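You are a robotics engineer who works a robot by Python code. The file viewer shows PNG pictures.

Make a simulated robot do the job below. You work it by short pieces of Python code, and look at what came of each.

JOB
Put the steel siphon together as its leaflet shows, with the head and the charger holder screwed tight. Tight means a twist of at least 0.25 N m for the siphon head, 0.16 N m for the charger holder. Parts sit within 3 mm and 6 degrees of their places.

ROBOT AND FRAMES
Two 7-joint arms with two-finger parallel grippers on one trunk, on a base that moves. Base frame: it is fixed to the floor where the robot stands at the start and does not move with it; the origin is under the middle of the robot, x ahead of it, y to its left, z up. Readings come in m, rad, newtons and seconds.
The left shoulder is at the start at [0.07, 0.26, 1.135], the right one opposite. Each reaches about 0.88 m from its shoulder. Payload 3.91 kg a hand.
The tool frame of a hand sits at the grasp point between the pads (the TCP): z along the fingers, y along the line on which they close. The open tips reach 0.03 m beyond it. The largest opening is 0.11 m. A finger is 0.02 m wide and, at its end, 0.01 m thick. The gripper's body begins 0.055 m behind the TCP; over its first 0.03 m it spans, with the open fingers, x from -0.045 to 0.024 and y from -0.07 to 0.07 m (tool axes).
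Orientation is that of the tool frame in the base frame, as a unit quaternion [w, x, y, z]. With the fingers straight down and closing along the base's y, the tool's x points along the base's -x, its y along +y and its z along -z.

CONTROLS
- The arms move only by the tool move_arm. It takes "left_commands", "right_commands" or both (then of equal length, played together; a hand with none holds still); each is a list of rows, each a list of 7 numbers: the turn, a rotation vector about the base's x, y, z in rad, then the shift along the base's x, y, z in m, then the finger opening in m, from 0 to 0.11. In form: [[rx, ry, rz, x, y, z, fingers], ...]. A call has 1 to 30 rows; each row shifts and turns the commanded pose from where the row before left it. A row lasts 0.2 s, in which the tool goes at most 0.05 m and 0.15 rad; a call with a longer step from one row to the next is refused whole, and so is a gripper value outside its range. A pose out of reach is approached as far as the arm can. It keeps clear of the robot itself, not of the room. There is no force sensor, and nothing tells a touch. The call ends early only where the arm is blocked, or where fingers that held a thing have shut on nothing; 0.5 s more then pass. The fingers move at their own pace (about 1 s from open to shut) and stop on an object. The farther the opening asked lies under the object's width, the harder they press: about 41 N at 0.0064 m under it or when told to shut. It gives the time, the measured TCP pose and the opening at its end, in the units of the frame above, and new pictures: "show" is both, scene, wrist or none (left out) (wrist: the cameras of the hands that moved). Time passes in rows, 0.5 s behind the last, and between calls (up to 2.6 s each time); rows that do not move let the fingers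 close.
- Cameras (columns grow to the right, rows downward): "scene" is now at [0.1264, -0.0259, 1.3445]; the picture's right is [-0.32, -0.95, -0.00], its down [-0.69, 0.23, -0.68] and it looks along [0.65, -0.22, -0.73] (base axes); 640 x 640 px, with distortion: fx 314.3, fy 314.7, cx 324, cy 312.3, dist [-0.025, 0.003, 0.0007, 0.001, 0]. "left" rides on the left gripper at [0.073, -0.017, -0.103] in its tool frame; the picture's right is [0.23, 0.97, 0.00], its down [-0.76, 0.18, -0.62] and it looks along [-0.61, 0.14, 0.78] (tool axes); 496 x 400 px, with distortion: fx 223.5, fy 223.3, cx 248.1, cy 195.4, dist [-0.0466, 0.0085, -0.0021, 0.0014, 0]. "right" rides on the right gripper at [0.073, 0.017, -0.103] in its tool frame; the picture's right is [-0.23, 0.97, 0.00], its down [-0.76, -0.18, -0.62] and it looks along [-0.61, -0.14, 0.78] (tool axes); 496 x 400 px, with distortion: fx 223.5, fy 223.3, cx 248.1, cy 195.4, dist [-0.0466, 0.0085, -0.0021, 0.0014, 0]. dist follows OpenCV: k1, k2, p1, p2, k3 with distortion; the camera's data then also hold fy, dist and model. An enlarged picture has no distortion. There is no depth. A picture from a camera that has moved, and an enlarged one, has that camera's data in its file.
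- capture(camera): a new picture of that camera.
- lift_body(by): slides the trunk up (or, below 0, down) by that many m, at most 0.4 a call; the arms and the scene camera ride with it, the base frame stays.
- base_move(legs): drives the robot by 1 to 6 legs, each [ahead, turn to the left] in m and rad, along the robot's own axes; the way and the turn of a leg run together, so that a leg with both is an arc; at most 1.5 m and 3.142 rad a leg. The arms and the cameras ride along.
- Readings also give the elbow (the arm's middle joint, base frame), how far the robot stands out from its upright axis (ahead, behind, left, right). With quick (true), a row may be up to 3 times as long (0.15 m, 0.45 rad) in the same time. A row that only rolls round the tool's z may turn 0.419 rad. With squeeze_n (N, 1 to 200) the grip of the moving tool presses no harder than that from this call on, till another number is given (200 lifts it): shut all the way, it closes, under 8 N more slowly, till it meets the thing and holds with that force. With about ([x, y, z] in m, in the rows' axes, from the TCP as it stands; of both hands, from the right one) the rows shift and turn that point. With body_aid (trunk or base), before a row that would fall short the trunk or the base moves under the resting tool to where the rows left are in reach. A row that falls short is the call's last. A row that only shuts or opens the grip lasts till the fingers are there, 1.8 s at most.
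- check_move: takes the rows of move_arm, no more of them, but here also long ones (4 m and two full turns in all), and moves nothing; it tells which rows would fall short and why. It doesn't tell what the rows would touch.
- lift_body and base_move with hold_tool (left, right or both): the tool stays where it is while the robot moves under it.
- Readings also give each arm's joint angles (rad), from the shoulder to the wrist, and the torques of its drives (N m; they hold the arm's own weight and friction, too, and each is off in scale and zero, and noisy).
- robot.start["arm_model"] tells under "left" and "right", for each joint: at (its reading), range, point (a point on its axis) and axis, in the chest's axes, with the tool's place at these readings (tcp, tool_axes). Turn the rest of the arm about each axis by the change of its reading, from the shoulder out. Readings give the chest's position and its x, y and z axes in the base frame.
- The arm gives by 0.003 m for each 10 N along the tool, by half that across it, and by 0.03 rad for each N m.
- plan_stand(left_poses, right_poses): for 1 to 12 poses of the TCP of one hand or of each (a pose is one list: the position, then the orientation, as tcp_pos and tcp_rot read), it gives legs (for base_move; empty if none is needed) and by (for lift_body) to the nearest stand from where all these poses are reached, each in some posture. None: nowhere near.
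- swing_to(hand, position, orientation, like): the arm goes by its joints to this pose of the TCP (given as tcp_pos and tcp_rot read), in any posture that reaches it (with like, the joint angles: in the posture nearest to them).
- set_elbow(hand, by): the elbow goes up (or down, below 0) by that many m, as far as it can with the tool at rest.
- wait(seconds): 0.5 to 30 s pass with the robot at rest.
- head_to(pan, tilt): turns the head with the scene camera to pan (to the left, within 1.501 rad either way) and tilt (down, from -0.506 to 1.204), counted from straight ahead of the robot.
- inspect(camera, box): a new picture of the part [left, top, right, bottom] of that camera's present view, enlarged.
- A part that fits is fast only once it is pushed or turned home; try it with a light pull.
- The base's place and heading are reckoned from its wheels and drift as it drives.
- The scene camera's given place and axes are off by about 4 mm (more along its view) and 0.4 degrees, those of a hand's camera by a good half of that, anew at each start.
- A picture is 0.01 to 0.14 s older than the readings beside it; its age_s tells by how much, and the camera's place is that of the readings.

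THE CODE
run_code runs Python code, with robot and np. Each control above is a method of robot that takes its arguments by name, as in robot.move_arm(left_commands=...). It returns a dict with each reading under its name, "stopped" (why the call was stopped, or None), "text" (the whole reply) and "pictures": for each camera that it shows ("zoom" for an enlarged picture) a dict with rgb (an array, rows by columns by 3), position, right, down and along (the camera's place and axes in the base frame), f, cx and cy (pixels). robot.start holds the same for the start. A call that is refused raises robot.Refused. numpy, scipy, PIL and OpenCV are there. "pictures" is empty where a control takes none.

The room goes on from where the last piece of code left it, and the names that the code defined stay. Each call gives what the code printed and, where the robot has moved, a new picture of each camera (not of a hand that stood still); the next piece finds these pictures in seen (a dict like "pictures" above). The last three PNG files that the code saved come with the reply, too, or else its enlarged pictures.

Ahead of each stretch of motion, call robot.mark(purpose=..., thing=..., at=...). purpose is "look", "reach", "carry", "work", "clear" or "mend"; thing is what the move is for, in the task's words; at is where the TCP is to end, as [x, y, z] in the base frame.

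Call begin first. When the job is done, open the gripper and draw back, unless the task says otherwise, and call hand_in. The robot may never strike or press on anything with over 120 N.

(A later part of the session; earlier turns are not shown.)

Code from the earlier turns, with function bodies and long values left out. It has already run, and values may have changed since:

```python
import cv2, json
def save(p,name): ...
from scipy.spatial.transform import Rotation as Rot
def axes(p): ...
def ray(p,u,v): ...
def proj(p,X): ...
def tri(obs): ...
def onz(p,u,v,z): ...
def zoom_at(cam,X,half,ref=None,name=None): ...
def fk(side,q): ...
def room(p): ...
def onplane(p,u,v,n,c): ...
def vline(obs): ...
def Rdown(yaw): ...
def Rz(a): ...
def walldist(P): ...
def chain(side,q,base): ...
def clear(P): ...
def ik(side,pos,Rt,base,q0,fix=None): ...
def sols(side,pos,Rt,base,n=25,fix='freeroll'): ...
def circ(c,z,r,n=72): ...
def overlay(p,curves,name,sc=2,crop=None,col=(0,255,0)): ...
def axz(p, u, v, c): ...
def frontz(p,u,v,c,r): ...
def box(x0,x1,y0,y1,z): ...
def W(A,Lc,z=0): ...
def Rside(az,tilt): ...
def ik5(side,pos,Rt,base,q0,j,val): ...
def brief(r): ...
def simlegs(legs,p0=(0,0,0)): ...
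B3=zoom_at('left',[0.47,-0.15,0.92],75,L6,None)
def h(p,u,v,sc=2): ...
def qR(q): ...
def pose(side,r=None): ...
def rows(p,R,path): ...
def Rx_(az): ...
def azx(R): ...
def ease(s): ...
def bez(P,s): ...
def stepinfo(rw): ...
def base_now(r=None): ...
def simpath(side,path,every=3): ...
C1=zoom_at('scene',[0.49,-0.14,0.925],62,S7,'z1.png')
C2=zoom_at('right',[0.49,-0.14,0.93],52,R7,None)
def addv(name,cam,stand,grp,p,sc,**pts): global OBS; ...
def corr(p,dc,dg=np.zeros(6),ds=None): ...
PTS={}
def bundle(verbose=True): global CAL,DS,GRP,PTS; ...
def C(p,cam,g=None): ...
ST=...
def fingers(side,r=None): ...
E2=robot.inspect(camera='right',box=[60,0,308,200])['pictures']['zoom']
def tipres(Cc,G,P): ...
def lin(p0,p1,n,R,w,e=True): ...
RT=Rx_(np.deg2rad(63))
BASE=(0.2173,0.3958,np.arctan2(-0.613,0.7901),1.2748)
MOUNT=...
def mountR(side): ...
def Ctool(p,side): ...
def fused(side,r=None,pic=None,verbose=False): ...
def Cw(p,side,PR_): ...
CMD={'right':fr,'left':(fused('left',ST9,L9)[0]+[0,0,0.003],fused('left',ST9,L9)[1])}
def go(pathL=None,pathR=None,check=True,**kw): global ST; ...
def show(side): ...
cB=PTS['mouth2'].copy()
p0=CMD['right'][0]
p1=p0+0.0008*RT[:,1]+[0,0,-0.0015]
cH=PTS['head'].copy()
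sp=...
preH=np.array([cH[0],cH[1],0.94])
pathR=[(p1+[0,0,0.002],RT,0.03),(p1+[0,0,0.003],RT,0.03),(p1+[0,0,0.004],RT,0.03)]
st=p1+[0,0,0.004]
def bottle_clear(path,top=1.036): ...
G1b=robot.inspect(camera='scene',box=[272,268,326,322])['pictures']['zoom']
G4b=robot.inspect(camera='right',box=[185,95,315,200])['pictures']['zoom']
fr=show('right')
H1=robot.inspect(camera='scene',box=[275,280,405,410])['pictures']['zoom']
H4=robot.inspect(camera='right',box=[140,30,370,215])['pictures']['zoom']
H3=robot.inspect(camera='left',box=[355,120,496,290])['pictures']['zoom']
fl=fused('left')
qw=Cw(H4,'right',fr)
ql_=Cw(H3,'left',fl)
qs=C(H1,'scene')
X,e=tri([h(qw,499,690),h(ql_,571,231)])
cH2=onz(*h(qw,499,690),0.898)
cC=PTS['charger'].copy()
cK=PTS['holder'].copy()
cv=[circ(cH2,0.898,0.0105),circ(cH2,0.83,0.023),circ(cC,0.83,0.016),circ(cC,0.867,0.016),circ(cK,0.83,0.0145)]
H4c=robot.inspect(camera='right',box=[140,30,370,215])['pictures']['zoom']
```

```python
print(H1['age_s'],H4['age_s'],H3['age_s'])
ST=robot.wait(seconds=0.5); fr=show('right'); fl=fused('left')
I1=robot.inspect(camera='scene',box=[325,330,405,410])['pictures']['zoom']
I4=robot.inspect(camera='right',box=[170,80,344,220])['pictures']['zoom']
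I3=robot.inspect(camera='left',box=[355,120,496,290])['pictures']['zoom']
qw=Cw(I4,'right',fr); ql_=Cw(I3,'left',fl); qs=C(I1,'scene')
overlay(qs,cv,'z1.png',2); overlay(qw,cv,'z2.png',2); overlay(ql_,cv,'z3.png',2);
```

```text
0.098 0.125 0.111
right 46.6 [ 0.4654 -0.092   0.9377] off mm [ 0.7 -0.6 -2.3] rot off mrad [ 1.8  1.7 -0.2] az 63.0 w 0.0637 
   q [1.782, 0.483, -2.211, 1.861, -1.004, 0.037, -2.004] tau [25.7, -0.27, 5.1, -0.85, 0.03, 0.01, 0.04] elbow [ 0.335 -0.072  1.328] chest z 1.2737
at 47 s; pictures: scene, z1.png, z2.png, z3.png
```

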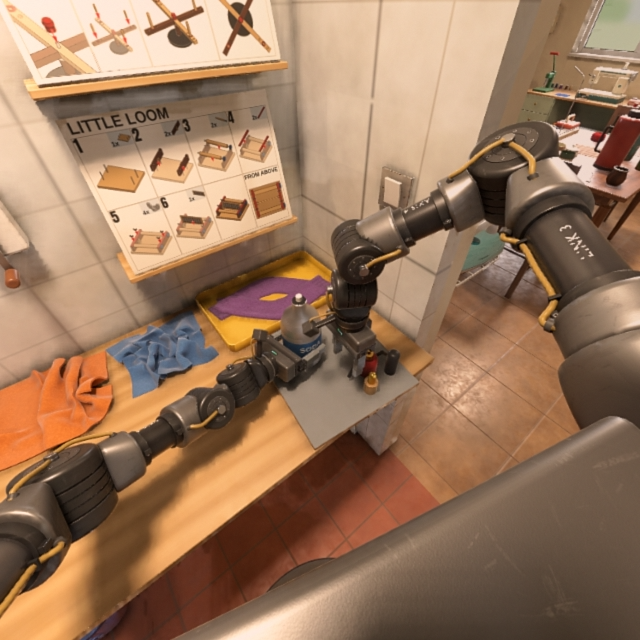

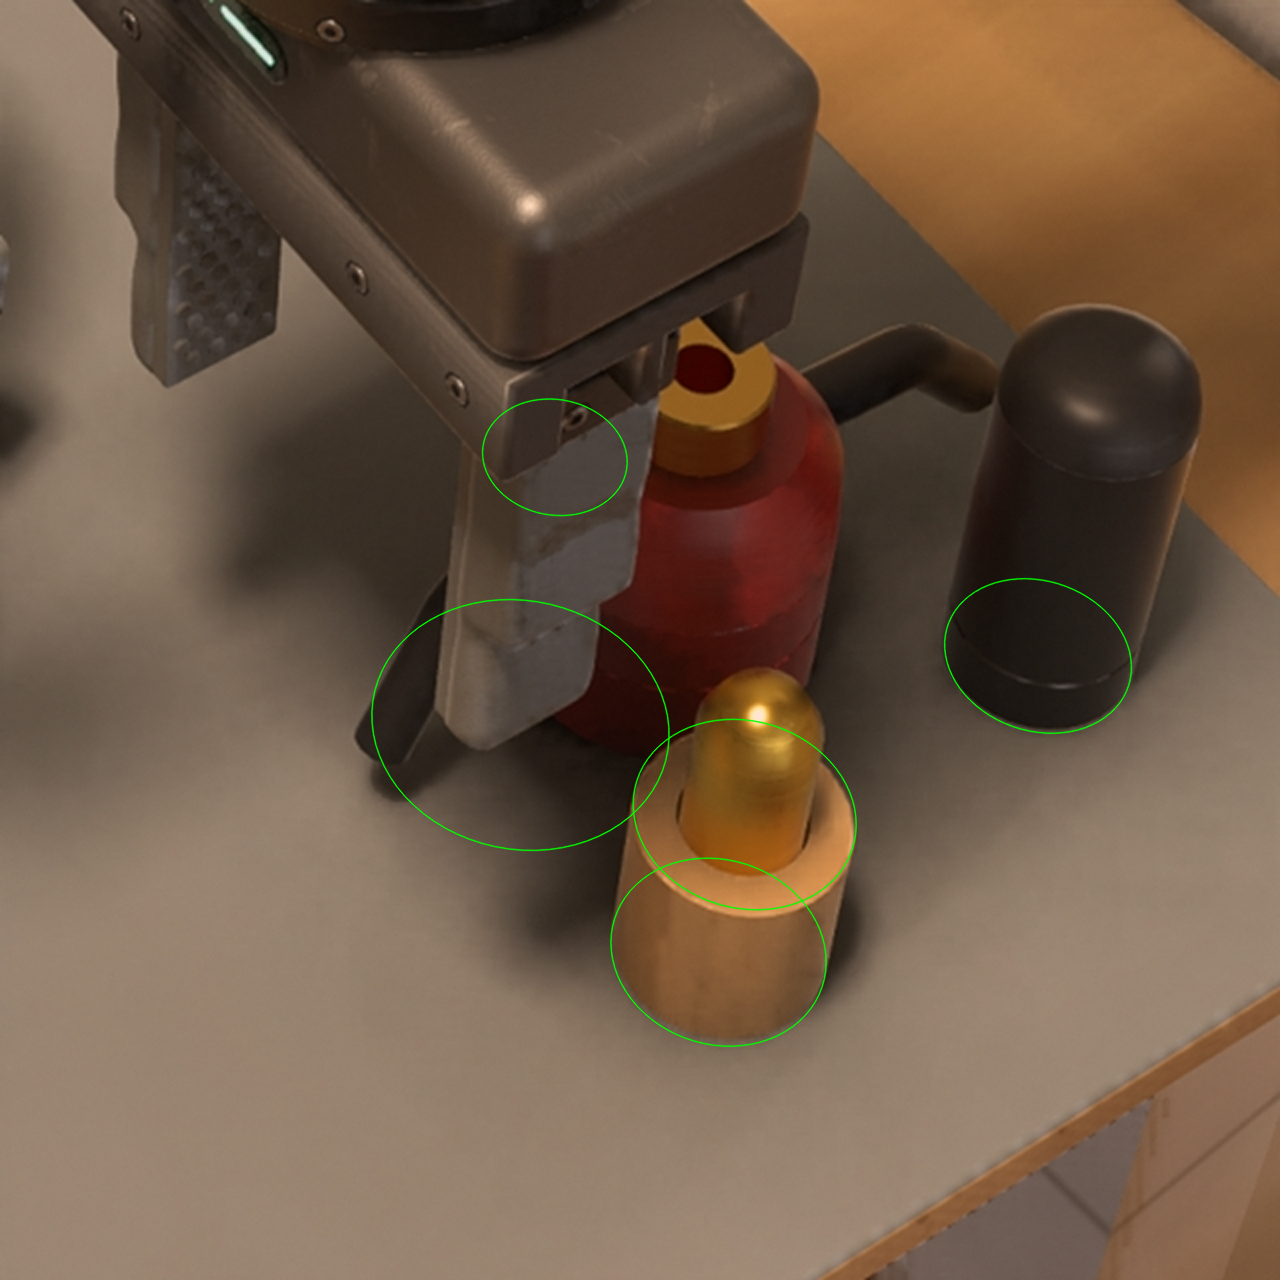

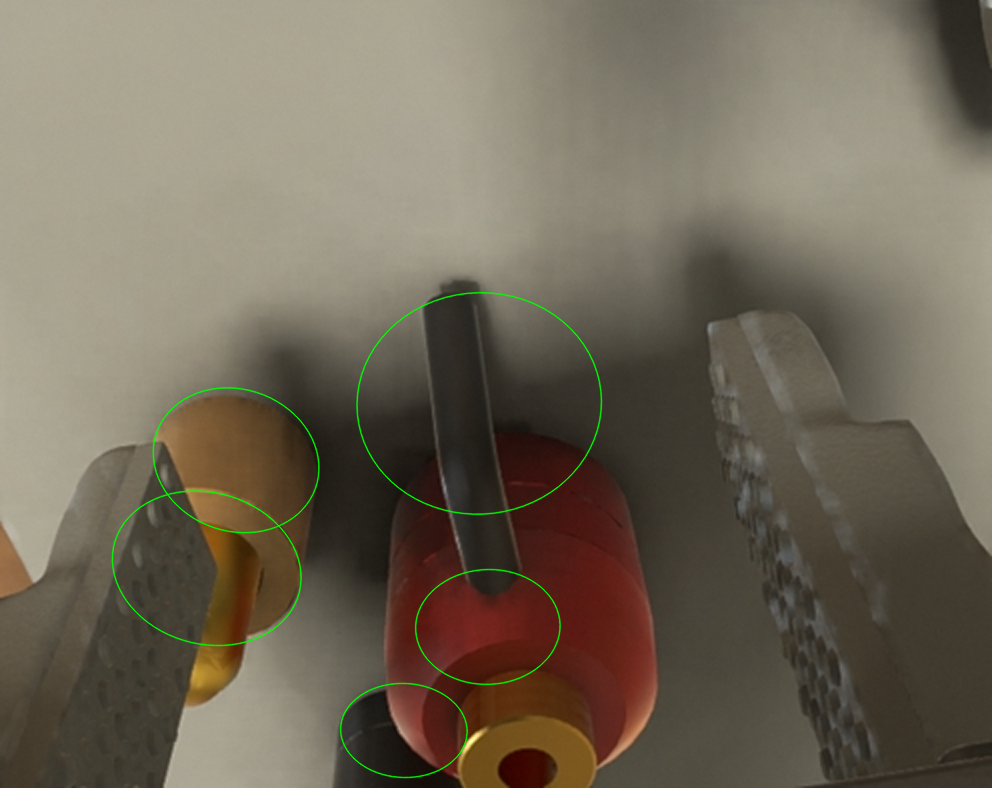

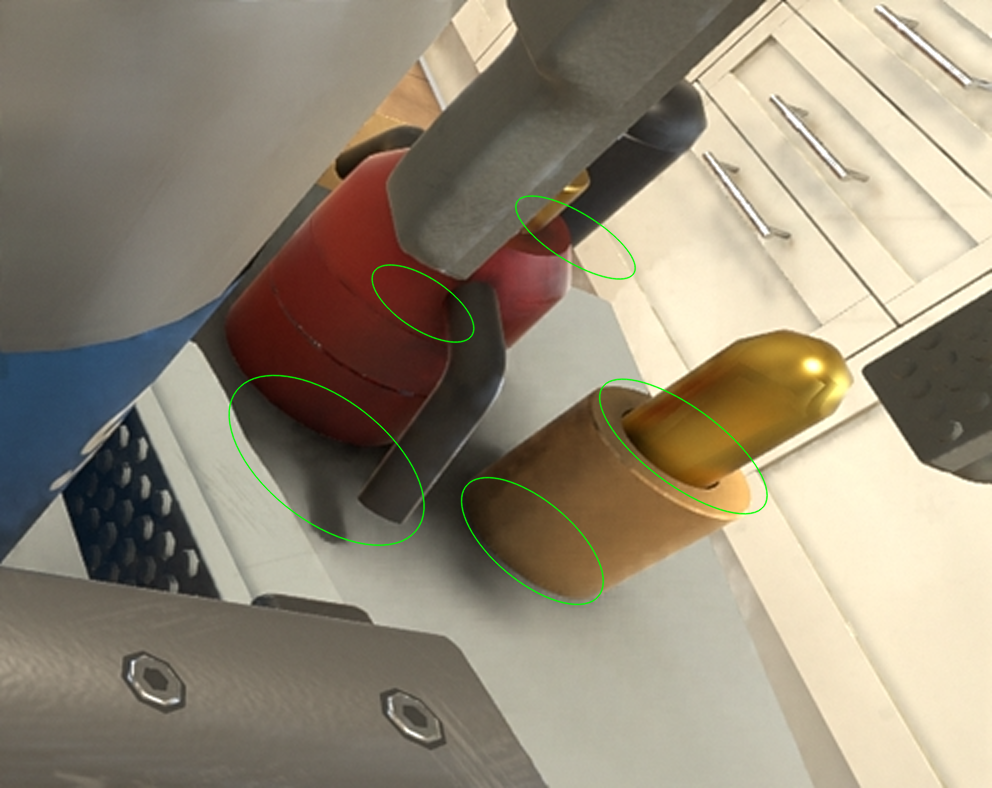

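```python
print(onz(*h(qs,703,368),0.898),onz(*h(qw,527,769),0.898))
ST=robot.wait(seconds=0.7); fr=show('right'); fl=fused('left')
J1=robot.inspect(camera='scene',box=[325,330,405,410])['pictures']['zoom']
J4=robot.inspect(camera='right',box=[170,90,344,230])['pictures']['zoom']
cH2=onz(*h(qw,527,769),0.898)
cv=[circ(cH2,0.898,0.0105),circ(cH2,0.83,0.023),circ(cC,0.83,0.016),circ(cC,0.867,0.016),circ(cK,0.83,0.0145)]
qw=Cw(J4,'right',fr); qs=C(J1,'scene')
overlay(qs,cv,'z1.png',2); overlay(qw,cv,'z2.png',2)
print('change',np.abs(cv2.GaussianBlur(J1['rgb'],(7,7),0).astype(int)-cv2.GaussianBlur(I1['rgb'],(7,7),0)).max())
```

```text
[ 0.43581476 -0.14745443  0.898     ] [ 0.43494771 -0.14781399  0.898     ]
right 47.3 [ 0.4654 -0.092   0.9377] off mm [ 0.7 -0.6 -2.3] rot off mrad [ 1.7  1.7 -0.3] az 63.0 w 0.0637 
   q [1.782, 0.483, -2.211, 1.861, -1.004, 0.037, -2.004] tau [25.1, -0.59, 5.08, -0.98, 0.03, 0.01, 0.03] elbow [ 0.335 -0.072  1.328] chest z 1.2737
change 42
at 47 s; pictures: scene, z1.png, z2.png
```

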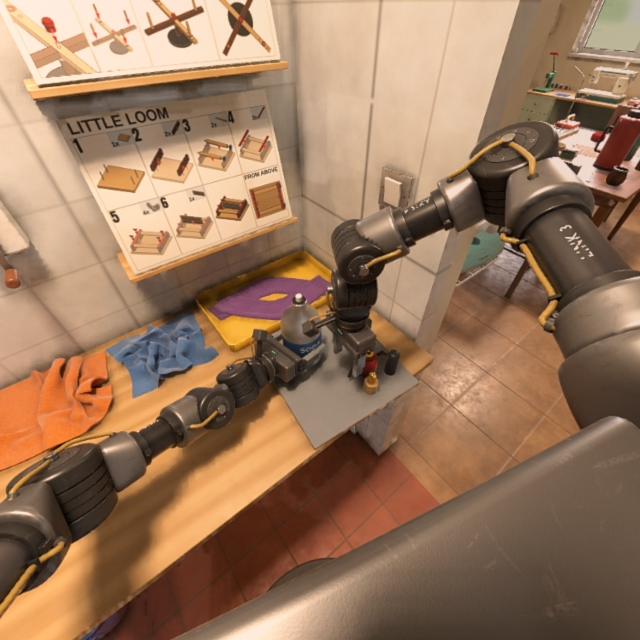

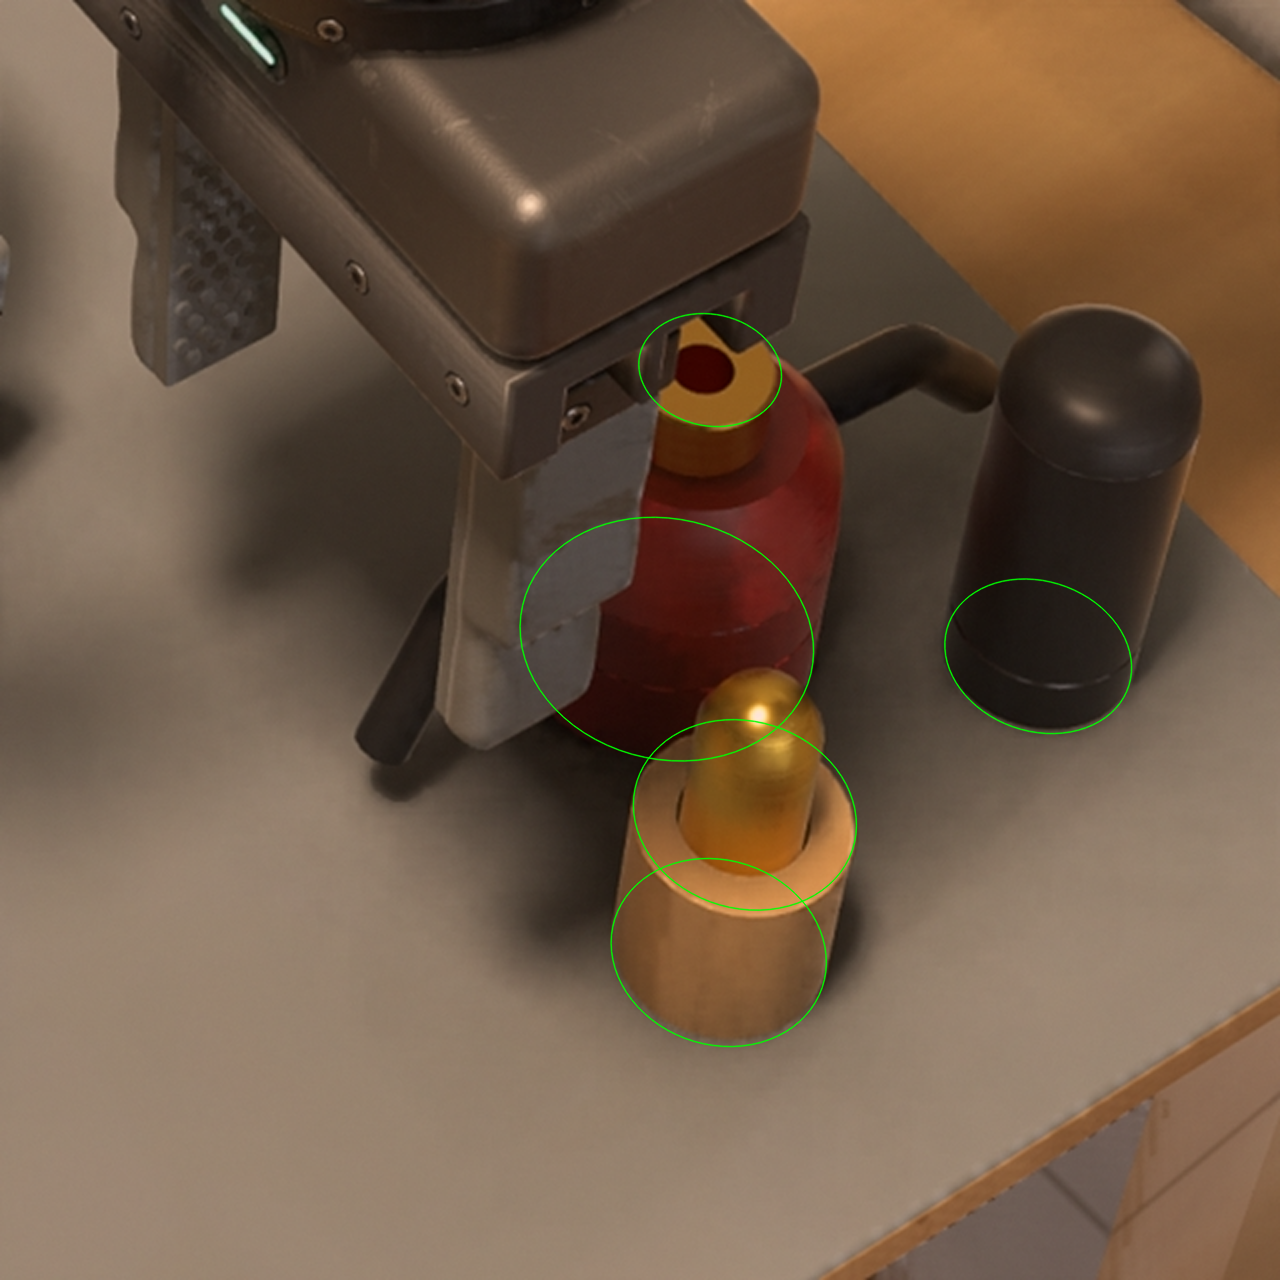

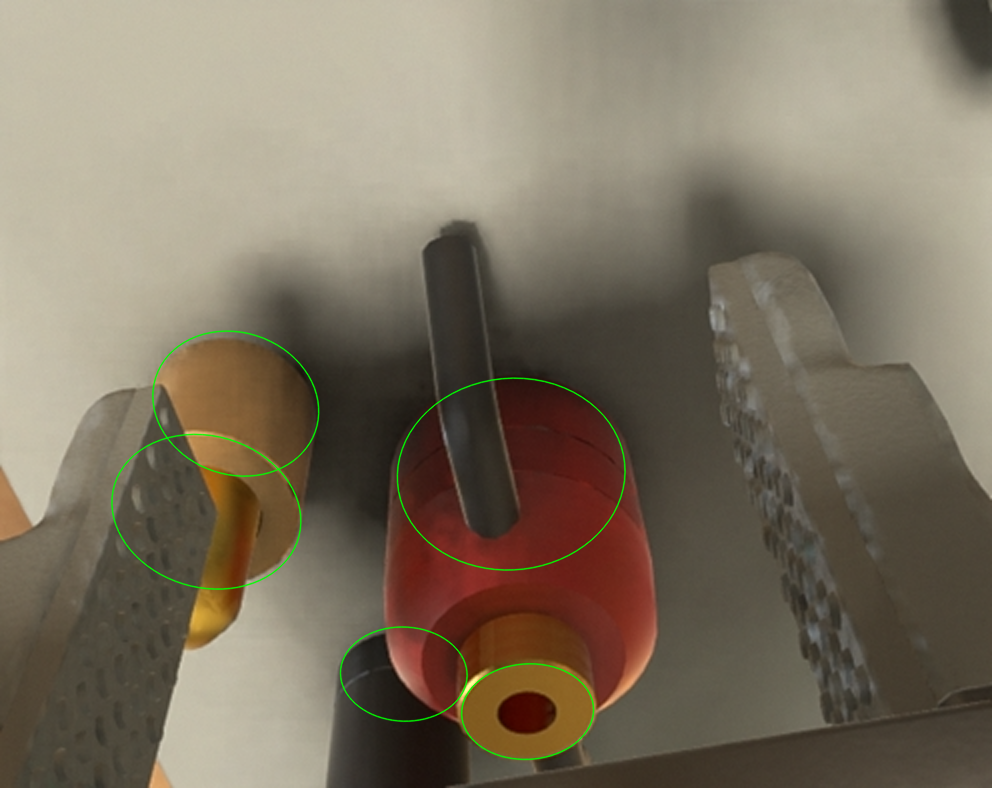

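```python
def sync(side,k=0.8):
    p,R=fused(side); pc,Rc=CMD[side]
    CMD[side]=(pc+k*(p-pc),Rot.from_rotvec(0.5*Rot.from_matrix(R@Rc.T).as_rotvec()).as_matrix()@Rc)
fused('right',verbose=True); sync('right')
cH=np.array([0.4352,-0.1477,0.898]); RH=Rx_(np.deg2rad(75)); gH=np.array([cH[0],cH[1],0.879])
p0=CMD['right'][0]; ab=np.array([cH[0],cH[1],0.934]); pathR=[]
for i in range(1,7):
    s=i/6; pathR.append((bez([p0,[*(0.6*p0+0.4*ab)[:2],0.952],[ab[0],ab[1],0.955],ab],s),Rx_(np.deg2rad(63+12*min(1,s*1.2))),0.064))
pathR+=[(np.r_[gH[:2],z],RH,0.064) for z in (0.921,0.905,0.891,0.882,0.879)]
robot.mark(purpose='reach',thing='siphon head',at=gH.tolist())
go(None,pathR); fr=show('right')
K1=robot.inspect(camera='scene',box=[325,320,415,410])['pictures']['zoom']; save(K1,'z1.png')
K4=robot.inspect(camera='right',box=[160,110,334,250])['pictures']['zoom']
overlay(Ctool(K4,'right'),[circ([0,0],fr[0][2]-0.898,0.0105),circ([0,0],fr[0][2]-0.8305,0.023)],'z2.png',2)
K3=robot.inspect(camera='left',box=[355,120,496,290])['pictures']['zoom']; overlay(K3,[],'z3.png',2);
```

```text
[ 0.4658 -0.0927  0.9367] [ 0.4661 -0.0924  0.9382] [ 0.4646 -0.0912  0.9379] [-0.001   0.0017 -1.    ] [-0.0036  0.002  -1.    ] [-9.0e-04  1.6e-03 -1.0e+00]
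right 49.9 [ 0.4348 -0.1473  0.8812] off mm [-0.4  0.4  2.2] rot off mrad [-2.2 -4.6 -3.3] az 74.8 w 0.0637 
   q [1.642, 0.614, -2.192, 1.738, -0.984, -0.038, -2.44] tau [24.25, -0.69, 5.02, -0.66, 0.12, 0.06, -0.01] elbow [ 0.306 -0.107  1.276] chest z 1.2711
at 50 s; pictures: scene, right, z1.png, z2.png, z3.png
```

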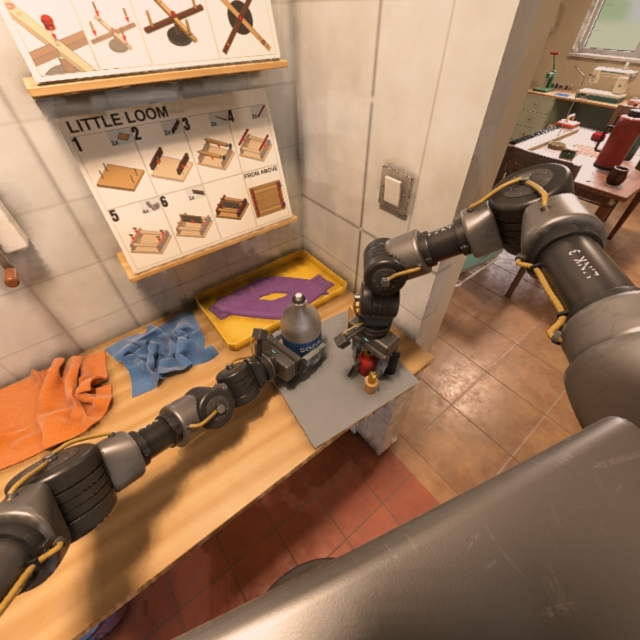

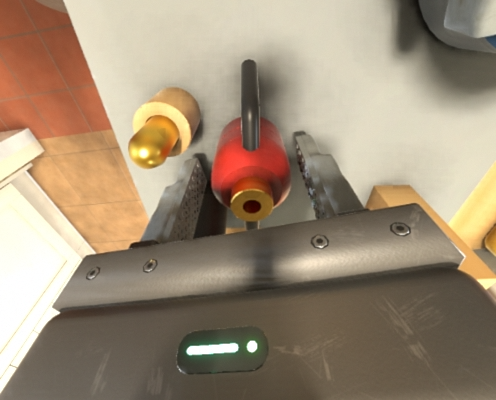

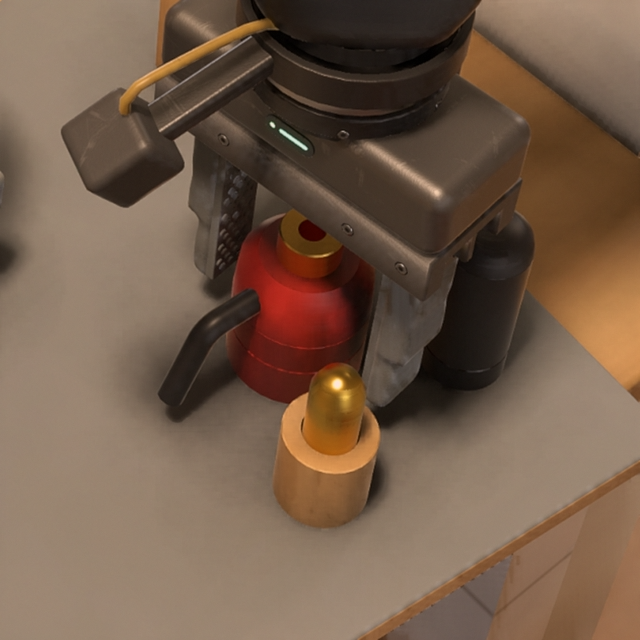

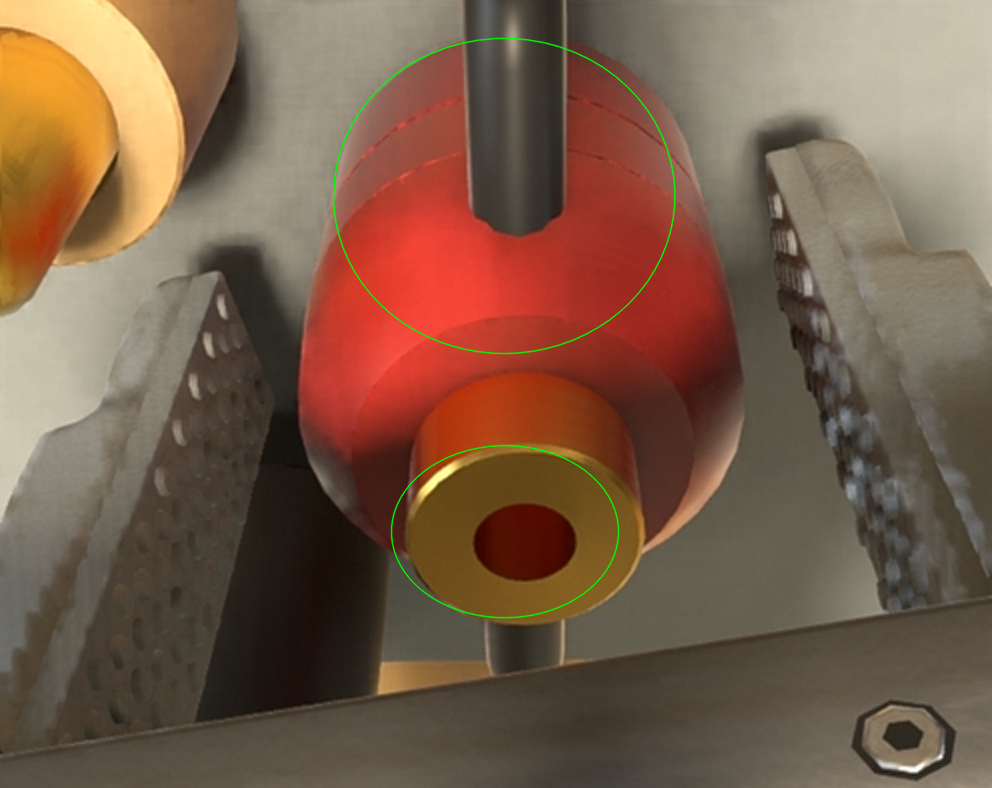

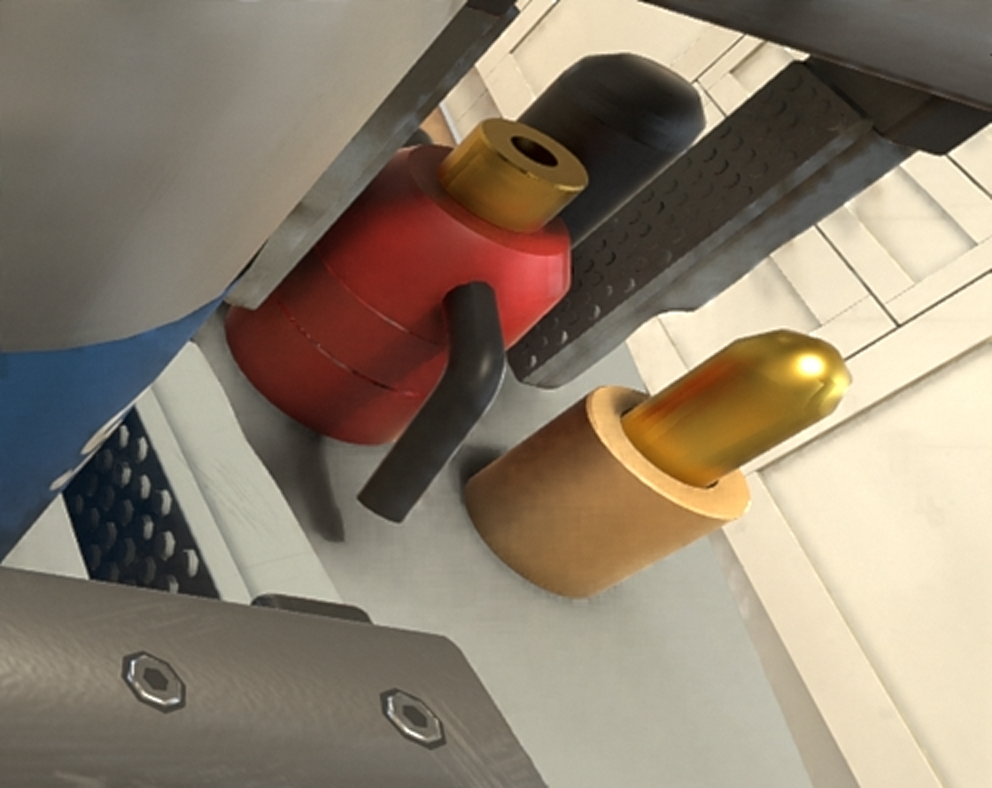

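```python
def fused(side,r=None,pic=None,verbose=False):
    r=r or ST; p1,R1=pose(side,r)
    t,R,_,_=fk(side,np.array(r[side+'_joint angles'])); p2=Rz(BASE[2])@t+[BASE[0],BASE[1],r['chest position'][2]]; R2=Rz(BASE[2])@R
    pic=pic or robot.capture(camera=side)['pictures'][side]
    R3=axes(pic).T@mountR(side); p3=pic['position']-R3@MOUNT[side][0]
    if verbose: print(p1,p2.round(4),p3.round(4),R1[:,2].round(4),R2[:,2].round(4),R3[:,2].round(4))
    return 0.3*p1+0.35*p2+0.35*p3,Rot.from_matrix([R1,R2,R3]).mean([.3,.35,.35]).as_matrix()
fr=fused('right',verbose=True); fl=fused('left',verbose=True)
d=onz(*h(Ctool(K4,'right'),525,540),fr[0][2]-0.898); print('head in tool',d.round(4))
print(tri([h(Cw(K4,'right',fr),525,540),h(Cw(K3,'left',fl),534,151),(C(K1,'scene'),311,231)]))
CMD['right']=fr
g=fr[0]+fr[1]@np.array([d[0],d[1],0]); g[2]=0.8795
robot.mark(purpose='reach',thing='siphon head',at=g.tolist())
go(None,[(g,RH,0.058),(g,RH,0.036)]); fr=show('right'); frH=fr
K1=robot.inspect(camera='scene',box=[335,330,405,400])['pictures']['zoom']; overlay(C(K1,'scene'),fingers('right')+[circ(fr[0],0.898,0.0105),circ(fr[0],0.8305,0.023)],'z1.png',2)
K4=robot.inspect(camera='right',box=[160,110,334,250])['pictures']['zoom']
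overlay(Ctool(K4,'right'),[circ([0,0],fr[0][2]-0.898,0.0105),circ([0,0],fr[0][2]-0.8305,0.023)],'z2.png',2);
```

```text
[ 0.4339 -0.147   0.8796] [ 0.4359 -0.1474  0.8803] [ 0.4344 -0.1474  0.8796] [ 0.004 -0.002 -1.   ] [ 0.0064 -0.0019 -1.    ] [ 0.0037 -0.0026 -1.    ]
[ 0.5995 -0.1015  0.8871] [ 0.6009 -0.1025  0.8877] [ 0.5994 -0.1022  0.8863] [-0.1734 -0.9704 -0.1682] [-0.1724 -0.9705 -0.1688] [-0.1729 -0.9698 -0.1722]
head in tool [ 0.0002  0.002  -0.0181]
(array([ 0.4364, -0.1471,  0.8977]), [0.0006, 0.0004, 0.0002])
right 50.6 [ 0.436  -0.1478  0.8803] off mm [-0.7 -0.3  0.8] rot off mrad [1.7 7.8 5.2] az 75.3 w 0.0467 
   q [1.642, 0.604, -2.194, 1.723, -0.991, -0.021, -2.452] tau [24.43, -0.66, 5.09, -0.35, -0.06, -0.07, 0.07] elbow [ 0.307 -0.103  1.277] chest z 1.271
at 51 s; pictures: scene, right, z1.png, z2.png
```

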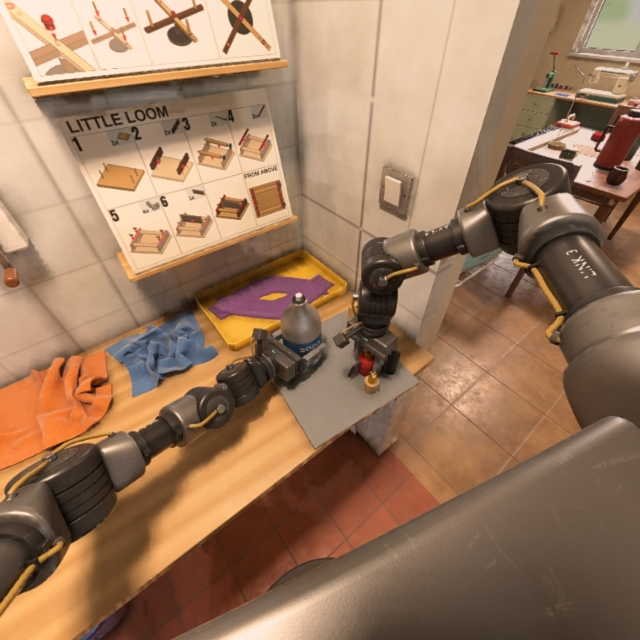

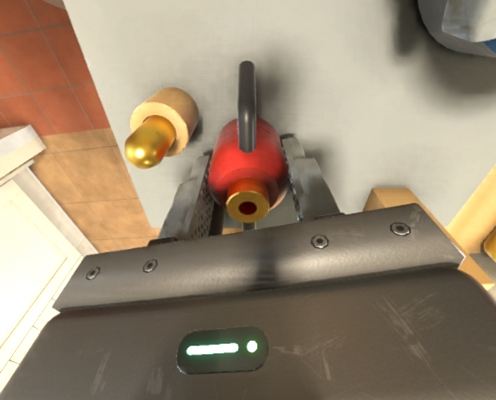

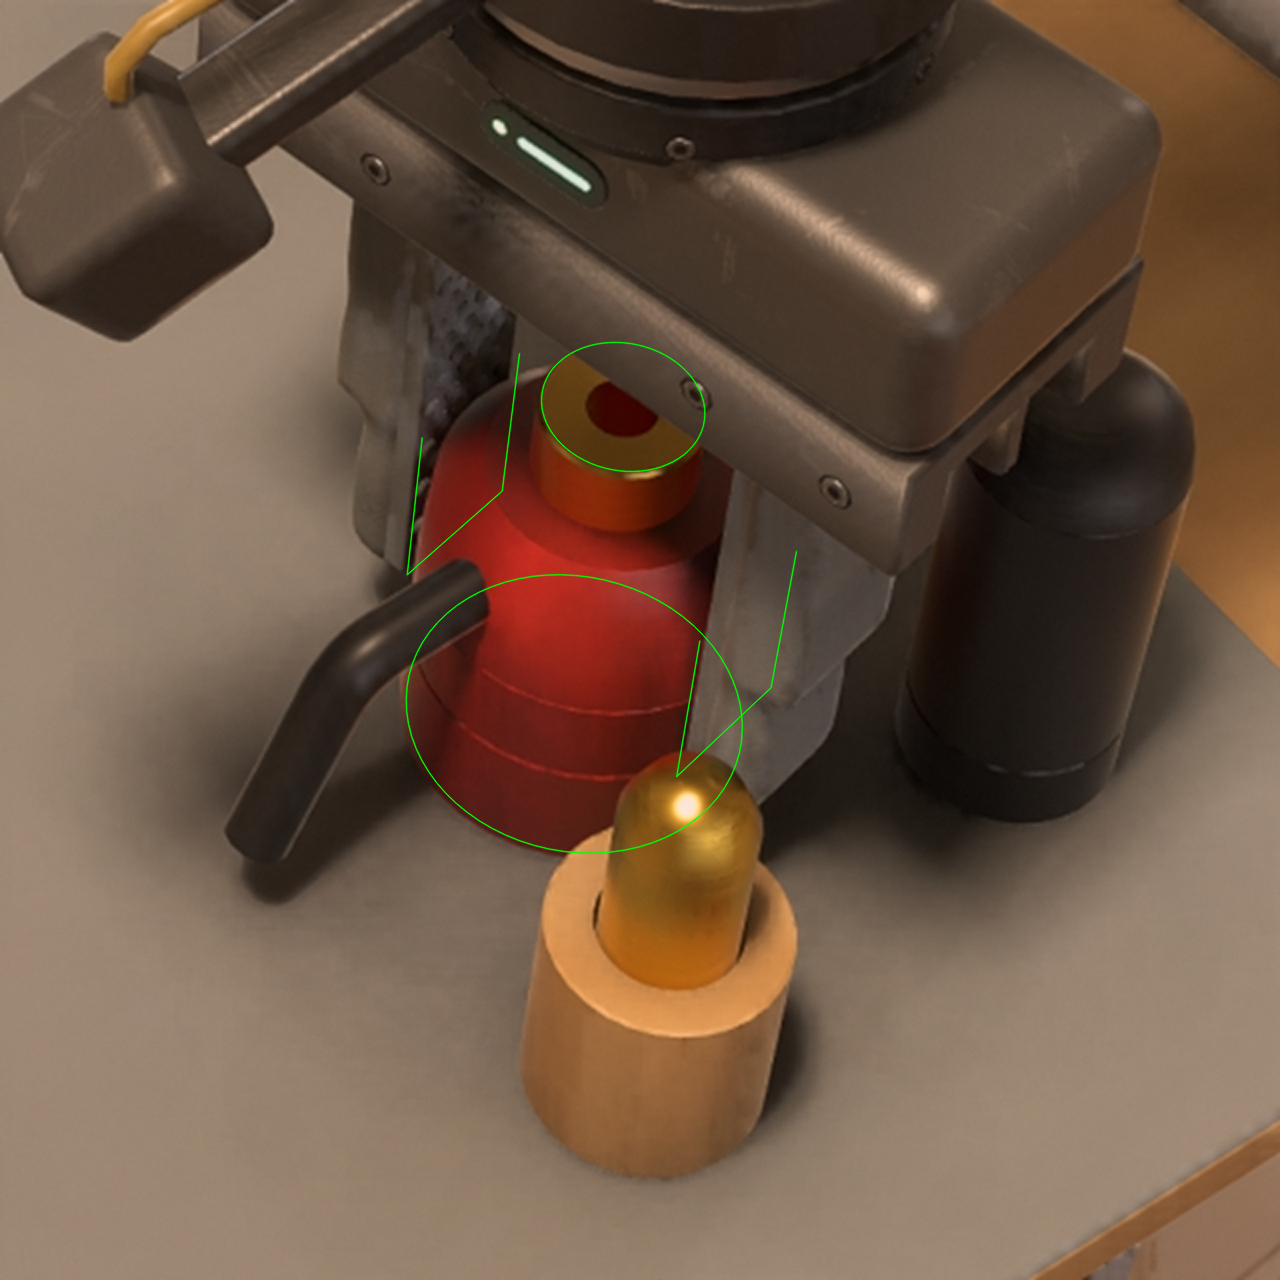

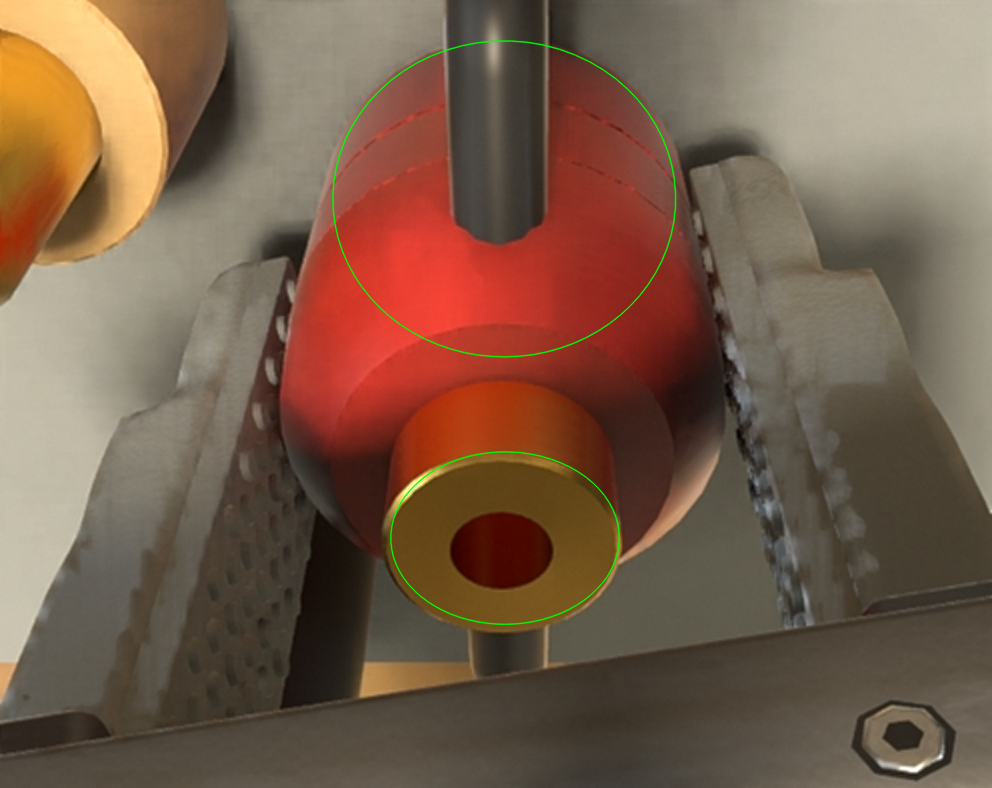

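```python
sync('right',0.4)
p0=CMD['right'][0]; up=p0+[0,0,0.09]; ab=np.array([cB[0],cB[1],1.094]); AZ0=100.
pathR=[(p0+[0,0,z],RH,0.036) for z in (0.008,0.03,0.06,0.09)]
for i in range(1,12):
    s=i/11; s=1-(1-s)**1.4
    pathR.append((bez([up,[p0[0],p0[1],1.10],[*(0.6*p0+0.4*ab)[:2],1.125],[ab[0],ab[1],1.115],ab],s),Rx_(np.deg2rad(75+(AZ0-75)*ease(s))),0.036))
print([(round(np.hypot(*(p-cB)[:2]),3),round(p[2]-0.0495,3)) for p,_,_ in pathR])
robot.mark(purpose='carry',thing='siphon head',at=[cB[0],cB[1],1.055])
go(None,pathR); fr=show('right'); fl=show('left')
M1=robot.inspect(camera='scene',box=[262,250,337,325])['pictures']['zoom']; overlay(C(M1,'scene'),[circ(fr[0],fr[0][2]-0.0495,0.0235),circ(cB,1.0204,0.016),circ(cB,1.0,0.016)],'z1.png',2)
M4=robot.inspect(camera='right',box=[160,60,334,200])['pictures']['zoom']
overlay(Cw(M4,'right',fr),[circ(cB,1.0204,0.016),circ(cB,1.0,0.016),circ(cB,0.955,0.0478)],'z2.png',2);
```

```text
[(np.float64(0.167), np.float64(0.838)), (np.float64(0.167), np.float64(0.86)), (np.float64(0.167), np.float64(0.89)), (np.float64(0.167), np.float64(0.92)), (np.float64(0.161), np.float64(0.976)), (np.float64(0.146), np.float64(1.014)), (np.float64(0.123), np.float64(1.038)), (np.float64(0.098), np.float64(1.052)), (np.float64(0.072), np.float64(1.059)), (np.float64(0.048), np.float64(1.061)), (np.float64(0.028), np.float64(1.059)), (np.float64(0.014), np.float64(1.056)), (np.float64(0.005), np.float64(1.052)), (np.float64(0.001), np.float64(1.047)), (np.float64(0.0), np.float64(1.044))]
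Traceback (most recent call last):
  File "code40", line 10, in <module>
    go(None,pathR); fr=show('right'); fl=show('left')
    ~~^^^^^^^^^^^^
  File "code29", line 32, in go
    ST=robot.move_arm(**a,**kw)
Refused: row 5 steps farther than a row can; nothing moved
at 51 s; pictures: scene
```

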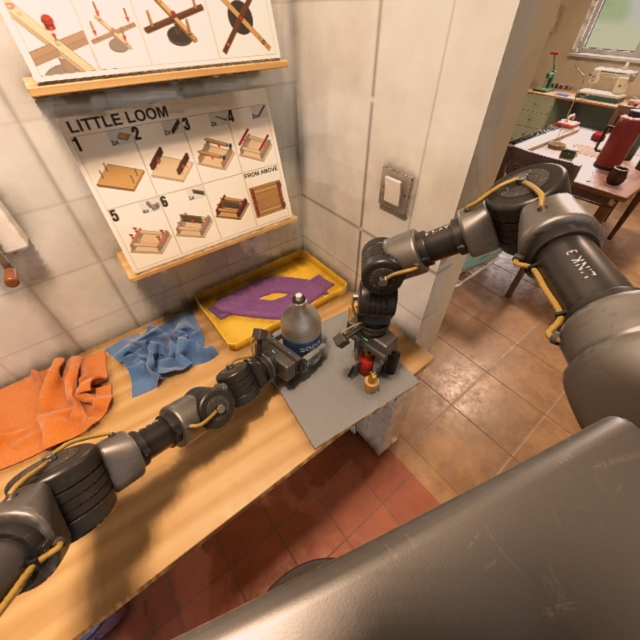

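```python
def resample(P,v=0.032,acc=3,dec=4):
    P=np.array(P); d=np.r_[0,np.cumsum(np.linalg.norm(np.diff(P,axis=0),axis=1))]
    n=int(np.ceil(d[-1]/v+(acc+dec-2)/2))
    w=np.minimum(1,np.minimum(np.arange(1,n+1)/acc,np.arange(n,0,-1)/dec)); s=np.cumsum(w)/w.sum()
    return np.c_[[np.interp(s*d[-1],d,P[:,k]) for k in range(3)]].T,s
def curve(ctrl): return [bez(ctrl,s) for s in np.linspace(0,1,80)]
P,s_=resample([p0]+curve([up,[p0[0],p0[1],1.10],[*(0.6*p0+0.4*ab)[:2],1.125],[ab[0],ab[1],1.115],ab]))
pathR=[(p,Rx_(np.deg2rad(75+(AZ0-75)*ease((s-0.28)/0.65))),0.036) for p,s in zip(P,s_)]
print([(round(float(np.hypot(*(p-cB)[:2])),3),round(float(p[2]-0.0495),3)) for p,_,_ in pathR])
robot.mark(purpose='carry',thing='siphon head',at=[cB[0],cB[1],1.055])
go(None,pathR); fr=show('right'); fl=show('left')
M1=robot.inspect(camera='scene',box=[262,250,337,325])['pictures']['zoom']; overlay(C(M1,'scene'),[circ(fr[0],fr[0][2]-0.0495,0.0235),circ(cB,1.0204,0.016),circ(cB,1.0,0.016)],'z1.png',2)
M4=robot.inspect(camera='right',box=[160,60,334,200])['pictures']['zoom']
overlay(Cw(M4,'right',fr),[circ(cB,1.0204,0.016),circ(cB,1.0,0.016),circ(cB,0.955,0.0478)],'z2.png',2);
```

```text
[(0.167, 0.841), (0.167, 0.861), (0.167, 0.892), (0.167, 0.923), (0.165, 0.953), (0.159, 0.984), (0.147, 1.012), (0.127, 1.035), (0.101, 1.051), (0.071, 1.059), (0.041, 1.061), (0.018, 1.057), (0.004, 1.051), (0.0, 1.044)]
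right 53.9 [ 0.5987 -0.1074  1.0946] off mm [-0.2  0.   0.6] rot off mrad [-3.9 -1.9 -3.5] az 99.8 w 0.0465 
   q [2.005, 0.197, -2.171, 1.354, -1.162, 0.517, -2.838] tau [28.27, 0.39, 4.87, -3.7, 0.11, -0.03, 0.06] elbow [0.372 0.03  1.421] chest z 1.2741
left 53.9 [ 0.6002 -0.102   0.8865] off mm [-0.1  1.3  0.8] rot off mrad [ 1.1 -0.4  0.3] az -100.5 w 0.0917 
   q [0.867, 0.052, -1.534, 1.047, 0.136, 0.094, -2.194] tau [17.51, -3.68, 4.46, 2.91, 0.74, 0.39, 0.16] elbow [0.479 0.577 1.031] chest z 1.2741
at 54 s; pictures: scene, right, z1.png, z2.png
```

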